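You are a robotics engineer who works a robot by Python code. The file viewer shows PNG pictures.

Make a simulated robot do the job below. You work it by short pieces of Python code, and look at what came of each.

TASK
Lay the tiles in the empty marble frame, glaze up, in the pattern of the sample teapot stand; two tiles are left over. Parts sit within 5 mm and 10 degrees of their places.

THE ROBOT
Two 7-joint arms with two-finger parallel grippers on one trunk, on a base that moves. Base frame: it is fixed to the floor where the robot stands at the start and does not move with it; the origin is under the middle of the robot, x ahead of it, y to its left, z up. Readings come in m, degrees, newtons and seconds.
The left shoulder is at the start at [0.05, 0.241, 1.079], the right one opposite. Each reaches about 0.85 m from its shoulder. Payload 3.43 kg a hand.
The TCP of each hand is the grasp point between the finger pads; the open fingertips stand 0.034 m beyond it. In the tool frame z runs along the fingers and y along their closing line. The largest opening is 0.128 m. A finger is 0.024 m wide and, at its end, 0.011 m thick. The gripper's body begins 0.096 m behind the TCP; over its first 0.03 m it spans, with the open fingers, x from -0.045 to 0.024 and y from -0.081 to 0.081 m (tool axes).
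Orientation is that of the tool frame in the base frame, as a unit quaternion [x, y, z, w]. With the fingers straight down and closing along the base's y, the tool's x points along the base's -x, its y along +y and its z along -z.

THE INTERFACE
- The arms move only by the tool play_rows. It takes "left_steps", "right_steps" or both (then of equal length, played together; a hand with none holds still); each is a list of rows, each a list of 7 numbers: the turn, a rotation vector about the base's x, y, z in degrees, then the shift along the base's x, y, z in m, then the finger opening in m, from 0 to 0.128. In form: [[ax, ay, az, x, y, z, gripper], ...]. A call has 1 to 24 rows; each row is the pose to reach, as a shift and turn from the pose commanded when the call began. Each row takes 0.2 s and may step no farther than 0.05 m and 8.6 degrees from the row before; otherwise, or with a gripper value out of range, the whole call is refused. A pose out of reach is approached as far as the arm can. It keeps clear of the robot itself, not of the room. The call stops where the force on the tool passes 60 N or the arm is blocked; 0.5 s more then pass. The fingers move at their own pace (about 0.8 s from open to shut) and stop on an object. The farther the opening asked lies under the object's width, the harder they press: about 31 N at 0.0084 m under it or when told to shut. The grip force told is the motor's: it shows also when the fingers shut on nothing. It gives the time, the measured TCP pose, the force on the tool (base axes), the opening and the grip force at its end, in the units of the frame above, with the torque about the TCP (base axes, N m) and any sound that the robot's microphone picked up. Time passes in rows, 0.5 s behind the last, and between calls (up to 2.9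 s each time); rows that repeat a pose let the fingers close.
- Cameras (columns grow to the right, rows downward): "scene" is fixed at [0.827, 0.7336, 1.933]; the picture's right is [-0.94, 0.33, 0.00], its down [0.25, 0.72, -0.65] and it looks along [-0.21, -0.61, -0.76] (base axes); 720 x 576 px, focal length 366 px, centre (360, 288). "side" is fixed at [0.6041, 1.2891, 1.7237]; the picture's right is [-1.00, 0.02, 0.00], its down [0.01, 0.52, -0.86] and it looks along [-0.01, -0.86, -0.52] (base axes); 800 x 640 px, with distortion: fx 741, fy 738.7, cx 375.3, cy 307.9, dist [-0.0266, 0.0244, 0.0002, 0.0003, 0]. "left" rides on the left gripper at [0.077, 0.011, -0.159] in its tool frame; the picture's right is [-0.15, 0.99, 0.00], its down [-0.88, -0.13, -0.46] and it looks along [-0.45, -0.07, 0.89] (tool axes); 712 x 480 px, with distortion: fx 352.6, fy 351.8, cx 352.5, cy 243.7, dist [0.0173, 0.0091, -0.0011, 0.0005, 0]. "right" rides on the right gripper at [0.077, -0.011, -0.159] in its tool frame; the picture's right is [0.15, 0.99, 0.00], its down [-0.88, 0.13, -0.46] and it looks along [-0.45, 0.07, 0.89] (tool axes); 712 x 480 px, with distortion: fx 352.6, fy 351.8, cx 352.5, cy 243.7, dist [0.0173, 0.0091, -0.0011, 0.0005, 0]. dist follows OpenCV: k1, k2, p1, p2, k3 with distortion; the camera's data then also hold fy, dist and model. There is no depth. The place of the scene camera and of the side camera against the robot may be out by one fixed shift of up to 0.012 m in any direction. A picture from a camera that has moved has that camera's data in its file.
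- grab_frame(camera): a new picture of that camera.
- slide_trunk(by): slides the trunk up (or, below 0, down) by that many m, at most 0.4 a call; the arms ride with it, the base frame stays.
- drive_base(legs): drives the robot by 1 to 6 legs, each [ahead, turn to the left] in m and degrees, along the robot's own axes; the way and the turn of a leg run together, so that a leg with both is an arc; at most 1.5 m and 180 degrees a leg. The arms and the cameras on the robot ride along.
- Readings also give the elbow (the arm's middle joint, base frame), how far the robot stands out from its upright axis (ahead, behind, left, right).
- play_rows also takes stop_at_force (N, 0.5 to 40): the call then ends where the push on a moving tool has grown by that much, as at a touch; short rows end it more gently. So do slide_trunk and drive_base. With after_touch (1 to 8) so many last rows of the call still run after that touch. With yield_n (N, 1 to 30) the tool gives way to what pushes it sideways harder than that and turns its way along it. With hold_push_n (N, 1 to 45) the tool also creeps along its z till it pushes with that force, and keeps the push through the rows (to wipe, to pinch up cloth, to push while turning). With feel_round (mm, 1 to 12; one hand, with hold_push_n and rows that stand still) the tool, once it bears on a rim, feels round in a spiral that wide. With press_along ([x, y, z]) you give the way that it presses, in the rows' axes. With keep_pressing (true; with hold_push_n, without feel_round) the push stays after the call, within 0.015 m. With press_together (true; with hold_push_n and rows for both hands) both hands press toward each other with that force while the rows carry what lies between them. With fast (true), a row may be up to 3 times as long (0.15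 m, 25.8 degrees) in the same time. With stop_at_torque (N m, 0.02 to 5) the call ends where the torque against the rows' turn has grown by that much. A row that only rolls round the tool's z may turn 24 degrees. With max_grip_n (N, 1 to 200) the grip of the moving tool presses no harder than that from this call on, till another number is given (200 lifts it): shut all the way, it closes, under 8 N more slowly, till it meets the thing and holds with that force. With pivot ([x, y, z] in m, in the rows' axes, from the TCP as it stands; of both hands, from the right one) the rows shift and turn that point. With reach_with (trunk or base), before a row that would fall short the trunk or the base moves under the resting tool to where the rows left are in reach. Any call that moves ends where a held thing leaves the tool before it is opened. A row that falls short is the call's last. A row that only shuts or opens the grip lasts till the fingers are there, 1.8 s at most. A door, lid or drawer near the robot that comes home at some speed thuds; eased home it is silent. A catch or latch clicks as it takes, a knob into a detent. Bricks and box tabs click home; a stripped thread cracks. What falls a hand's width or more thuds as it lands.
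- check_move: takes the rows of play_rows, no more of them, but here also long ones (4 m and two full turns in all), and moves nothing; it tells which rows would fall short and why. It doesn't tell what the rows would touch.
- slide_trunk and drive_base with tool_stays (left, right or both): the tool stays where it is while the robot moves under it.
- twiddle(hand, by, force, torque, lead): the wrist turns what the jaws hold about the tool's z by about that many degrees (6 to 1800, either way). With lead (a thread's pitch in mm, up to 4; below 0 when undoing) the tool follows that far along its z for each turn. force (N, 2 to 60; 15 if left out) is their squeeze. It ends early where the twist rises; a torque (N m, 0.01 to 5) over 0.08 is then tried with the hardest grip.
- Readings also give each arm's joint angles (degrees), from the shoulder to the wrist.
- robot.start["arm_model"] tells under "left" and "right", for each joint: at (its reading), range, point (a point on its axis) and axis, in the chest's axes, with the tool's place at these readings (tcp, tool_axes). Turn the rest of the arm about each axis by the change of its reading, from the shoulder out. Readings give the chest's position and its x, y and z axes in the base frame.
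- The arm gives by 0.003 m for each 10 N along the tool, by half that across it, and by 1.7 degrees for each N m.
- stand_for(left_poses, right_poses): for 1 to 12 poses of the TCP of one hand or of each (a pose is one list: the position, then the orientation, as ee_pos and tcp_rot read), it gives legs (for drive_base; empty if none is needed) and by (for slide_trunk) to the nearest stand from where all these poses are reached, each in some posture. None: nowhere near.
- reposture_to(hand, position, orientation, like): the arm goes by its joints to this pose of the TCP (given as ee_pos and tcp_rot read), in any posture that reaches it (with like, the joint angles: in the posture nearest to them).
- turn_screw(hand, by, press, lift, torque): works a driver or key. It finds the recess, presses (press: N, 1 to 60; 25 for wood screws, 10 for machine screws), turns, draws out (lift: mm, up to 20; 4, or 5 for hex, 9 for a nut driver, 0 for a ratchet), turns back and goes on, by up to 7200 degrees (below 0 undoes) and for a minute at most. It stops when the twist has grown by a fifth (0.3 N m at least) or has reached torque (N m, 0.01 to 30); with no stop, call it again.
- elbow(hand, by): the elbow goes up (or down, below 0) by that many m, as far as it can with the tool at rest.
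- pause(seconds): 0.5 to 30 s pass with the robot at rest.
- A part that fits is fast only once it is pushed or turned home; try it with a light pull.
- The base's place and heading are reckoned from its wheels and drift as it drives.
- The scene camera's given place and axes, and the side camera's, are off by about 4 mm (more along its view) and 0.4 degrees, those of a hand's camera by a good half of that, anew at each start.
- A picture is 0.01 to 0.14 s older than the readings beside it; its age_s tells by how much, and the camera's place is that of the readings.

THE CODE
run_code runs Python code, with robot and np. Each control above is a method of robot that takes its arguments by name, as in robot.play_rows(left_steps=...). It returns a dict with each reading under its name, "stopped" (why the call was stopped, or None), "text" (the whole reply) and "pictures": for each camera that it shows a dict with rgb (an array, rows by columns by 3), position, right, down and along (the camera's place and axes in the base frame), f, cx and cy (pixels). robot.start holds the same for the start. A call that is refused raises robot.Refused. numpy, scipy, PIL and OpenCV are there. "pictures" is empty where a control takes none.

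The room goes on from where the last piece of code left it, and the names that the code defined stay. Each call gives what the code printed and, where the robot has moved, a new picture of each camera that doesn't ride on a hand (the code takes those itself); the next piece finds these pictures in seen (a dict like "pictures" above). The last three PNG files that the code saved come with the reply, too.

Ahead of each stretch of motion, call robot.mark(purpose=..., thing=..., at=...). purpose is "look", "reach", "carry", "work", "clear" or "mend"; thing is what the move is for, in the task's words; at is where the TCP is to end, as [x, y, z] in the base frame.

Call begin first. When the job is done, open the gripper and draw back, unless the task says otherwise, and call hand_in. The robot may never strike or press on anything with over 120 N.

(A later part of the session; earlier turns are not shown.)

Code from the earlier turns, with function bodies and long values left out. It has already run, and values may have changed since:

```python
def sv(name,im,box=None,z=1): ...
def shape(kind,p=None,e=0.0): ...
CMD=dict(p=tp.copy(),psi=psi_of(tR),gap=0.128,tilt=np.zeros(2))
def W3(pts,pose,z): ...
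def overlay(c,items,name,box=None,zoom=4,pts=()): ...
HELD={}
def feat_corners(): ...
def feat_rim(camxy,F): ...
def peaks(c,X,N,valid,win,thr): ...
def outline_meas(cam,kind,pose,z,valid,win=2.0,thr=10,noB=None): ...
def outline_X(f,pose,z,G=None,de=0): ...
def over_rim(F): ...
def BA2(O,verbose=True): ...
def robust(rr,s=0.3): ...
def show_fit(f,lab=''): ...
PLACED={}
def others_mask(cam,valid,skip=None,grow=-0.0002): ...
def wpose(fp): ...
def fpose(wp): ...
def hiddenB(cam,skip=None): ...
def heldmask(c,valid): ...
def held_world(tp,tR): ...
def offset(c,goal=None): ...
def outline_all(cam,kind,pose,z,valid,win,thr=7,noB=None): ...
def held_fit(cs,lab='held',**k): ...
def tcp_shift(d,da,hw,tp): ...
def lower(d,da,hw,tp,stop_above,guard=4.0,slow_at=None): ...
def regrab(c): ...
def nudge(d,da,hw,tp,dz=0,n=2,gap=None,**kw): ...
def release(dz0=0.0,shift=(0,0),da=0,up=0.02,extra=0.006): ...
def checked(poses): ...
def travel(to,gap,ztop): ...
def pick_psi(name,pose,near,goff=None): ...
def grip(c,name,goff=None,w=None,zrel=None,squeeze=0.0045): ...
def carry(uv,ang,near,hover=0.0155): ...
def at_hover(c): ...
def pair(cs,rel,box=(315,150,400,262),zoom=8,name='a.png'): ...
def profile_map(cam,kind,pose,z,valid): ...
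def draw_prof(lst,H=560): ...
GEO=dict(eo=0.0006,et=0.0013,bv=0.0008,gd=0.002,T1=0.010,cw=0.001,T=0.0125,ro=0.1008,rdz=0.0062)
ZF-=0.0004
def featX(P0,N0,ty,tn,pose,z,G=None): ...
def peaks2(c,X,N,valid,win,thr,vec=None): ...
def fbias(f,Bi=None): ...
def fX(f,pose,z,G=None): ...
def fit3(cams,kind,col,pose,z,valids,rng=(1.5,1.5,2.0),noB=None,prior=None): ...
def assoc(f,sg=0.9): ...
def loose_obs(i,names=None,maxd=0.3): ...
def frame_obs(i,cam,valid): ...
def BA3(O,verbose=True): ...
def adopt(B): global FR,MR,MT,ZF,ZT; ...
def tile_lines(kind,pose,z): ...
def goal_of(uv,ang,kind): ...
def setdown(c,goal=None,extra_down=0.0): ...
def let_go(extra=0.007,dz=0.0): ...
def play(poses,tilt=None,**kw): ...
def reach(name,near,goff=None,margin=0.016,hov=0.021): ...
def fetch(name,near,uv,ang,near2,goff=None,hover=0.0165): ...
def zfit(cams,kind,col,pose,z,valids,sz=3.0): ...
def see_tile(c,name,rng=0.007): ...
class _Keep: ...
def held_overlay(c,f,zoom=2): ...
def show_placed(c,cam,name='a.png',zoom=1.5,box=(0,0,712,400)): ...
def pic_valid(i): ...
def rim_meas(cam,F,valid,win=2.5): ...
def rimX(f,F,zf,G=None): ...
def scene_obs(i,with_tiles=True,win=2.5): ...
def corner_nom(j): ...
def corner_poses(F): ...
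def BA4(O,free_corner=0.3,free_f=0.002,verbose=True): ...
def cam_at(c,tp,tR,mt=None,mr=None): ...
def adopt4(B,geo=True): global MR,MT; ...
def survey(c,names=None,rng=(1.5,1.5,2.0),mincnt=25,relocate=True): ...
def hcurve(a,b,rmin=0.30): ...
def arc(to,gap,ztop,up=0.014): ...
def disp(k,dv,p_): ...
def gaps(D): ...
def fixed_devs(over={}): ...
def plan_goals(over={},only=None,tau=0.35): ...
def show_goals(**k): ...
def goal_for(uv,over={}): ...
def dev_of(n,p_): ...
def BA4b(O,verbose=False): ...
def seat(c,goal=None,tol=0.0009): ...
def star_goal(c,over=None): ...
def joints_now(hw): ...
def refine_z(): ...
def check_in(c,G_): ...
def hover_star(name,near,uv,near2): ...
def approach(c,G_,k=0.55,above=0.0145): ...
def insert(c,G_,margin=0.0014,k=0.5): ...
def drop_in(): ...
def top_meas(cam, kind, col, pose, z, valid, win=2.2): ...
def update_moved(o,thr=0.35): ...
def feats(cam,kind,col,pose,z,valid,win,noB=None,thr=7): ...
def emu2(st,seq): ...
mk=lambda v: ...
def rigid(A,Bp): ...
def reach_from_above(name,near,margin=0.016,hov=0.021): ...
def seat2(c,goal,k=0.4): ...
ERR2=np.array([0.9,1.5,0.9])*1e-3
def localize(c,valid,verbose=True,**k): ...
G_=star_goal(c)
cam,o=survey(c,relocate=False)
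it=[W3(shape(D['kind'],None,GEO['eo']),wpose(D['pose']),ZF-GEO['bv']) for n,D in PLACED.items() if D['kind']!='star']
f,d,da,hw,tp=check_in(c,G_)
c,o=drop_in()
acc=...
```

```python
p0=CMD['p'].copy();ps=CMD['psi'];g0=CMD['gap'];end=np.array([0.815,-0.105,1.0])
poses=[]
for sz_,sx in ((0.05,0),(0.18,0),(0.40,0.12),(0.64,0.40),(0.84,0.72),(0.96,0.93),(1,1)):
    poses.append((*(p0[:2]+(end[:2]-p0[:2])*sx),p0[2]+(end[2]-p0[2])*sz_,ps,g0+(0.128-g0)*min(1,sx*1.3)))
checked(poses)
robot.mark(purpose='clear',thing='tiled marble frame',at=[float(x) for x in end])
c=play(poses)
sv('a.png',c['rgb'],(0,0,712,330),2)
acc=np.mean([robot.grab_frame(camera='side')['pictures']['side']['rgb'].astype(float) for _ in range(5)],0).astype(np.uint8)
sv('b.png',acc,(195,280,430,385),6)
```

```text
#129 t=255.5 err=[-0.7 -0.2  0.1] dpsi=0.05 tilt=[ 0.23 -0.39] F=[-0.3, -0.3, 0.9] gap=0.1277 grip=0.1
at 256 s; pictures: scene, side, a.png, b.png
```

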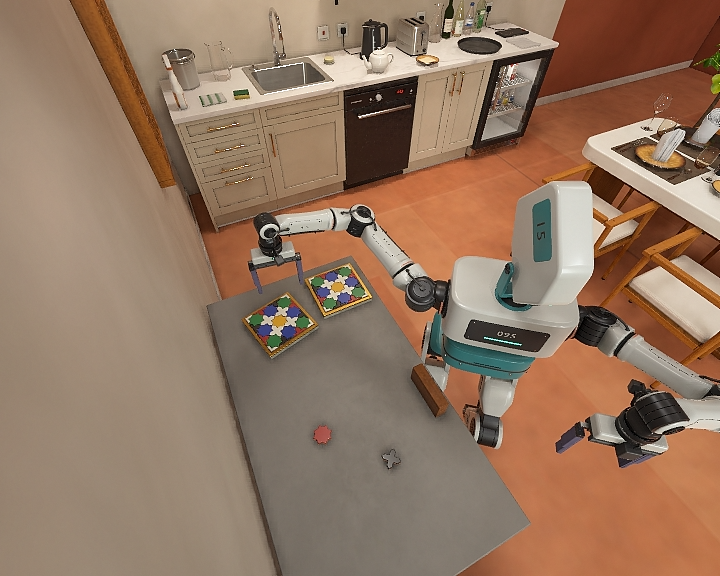

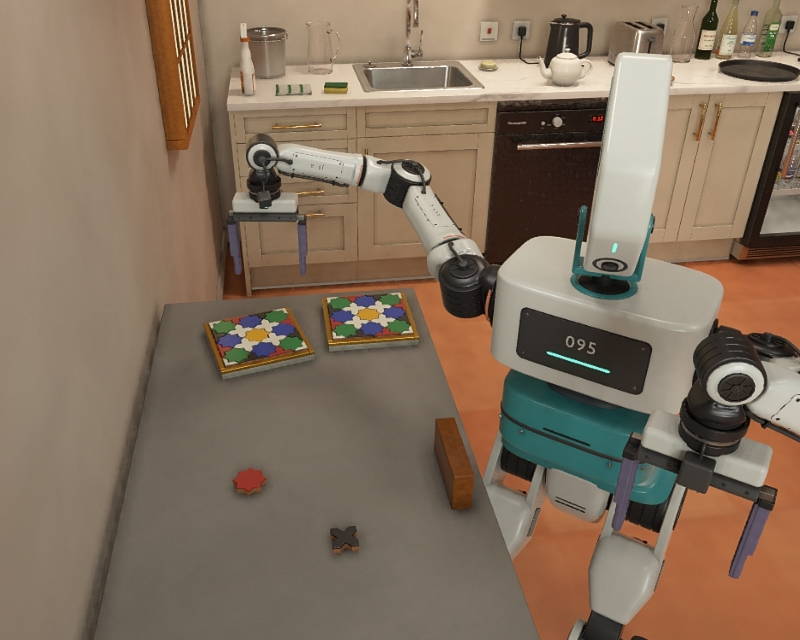

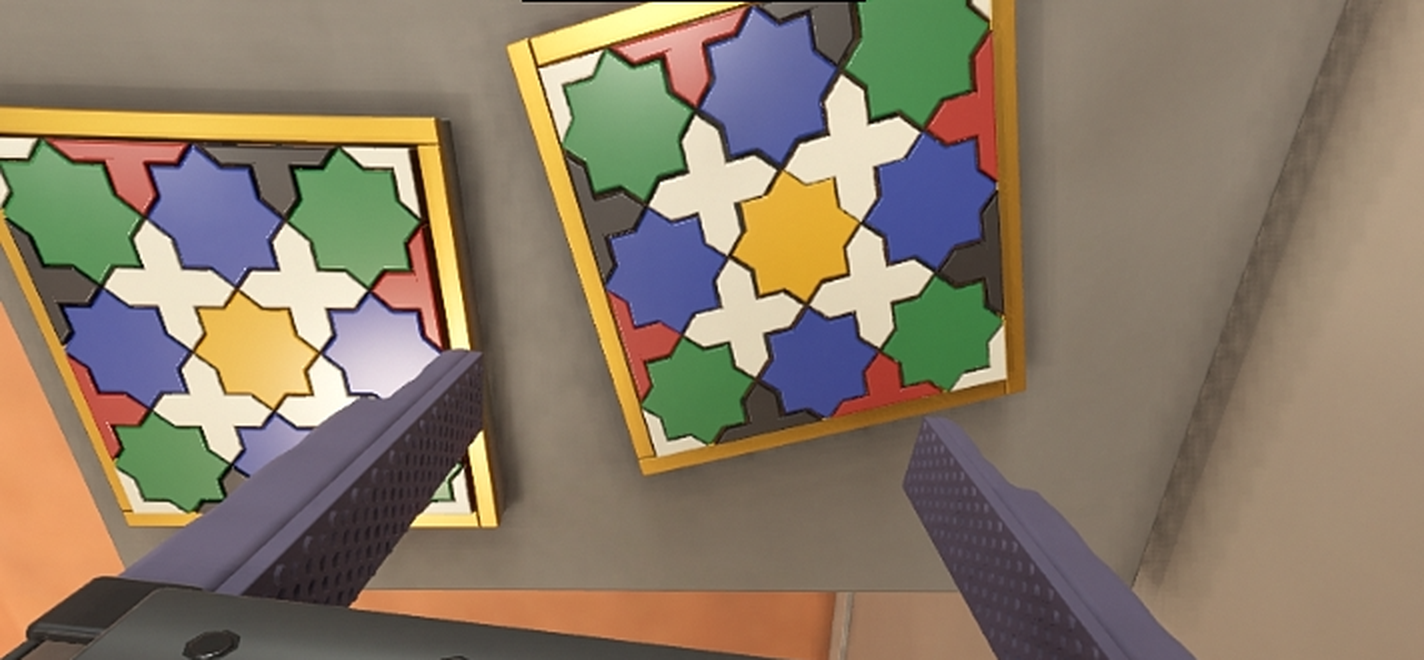

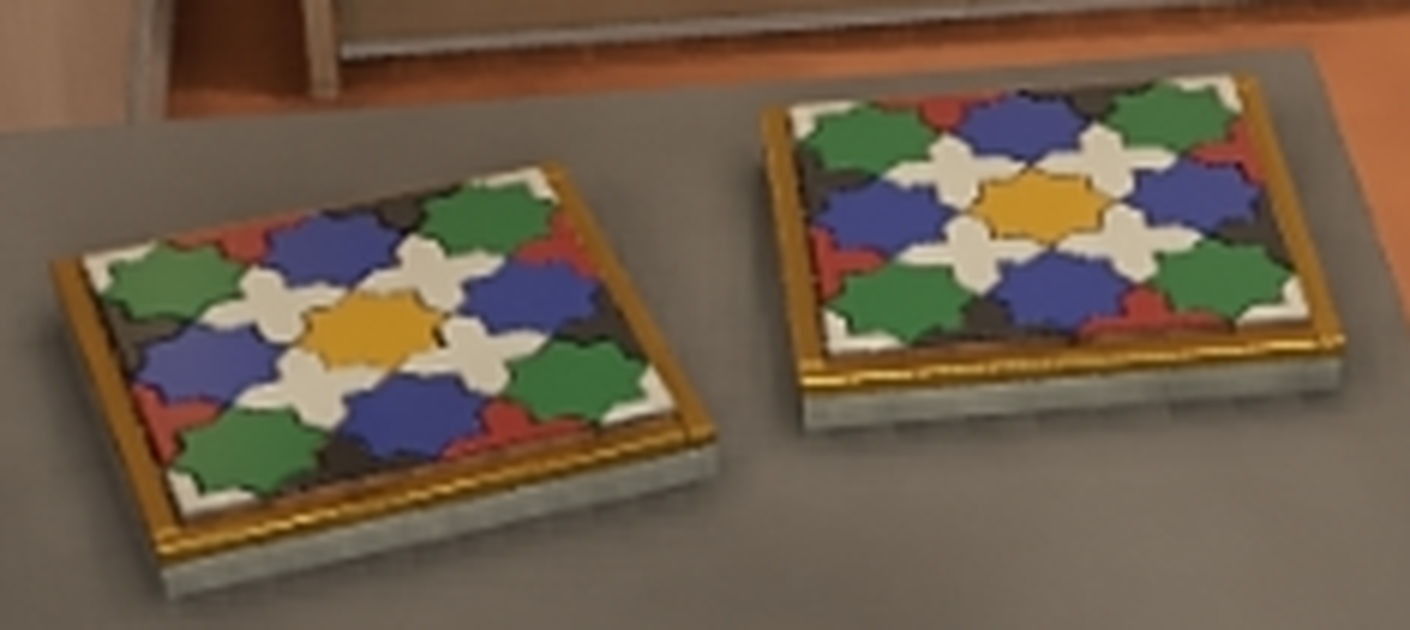

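Request:
hand_in()

```text
Handed in.
```

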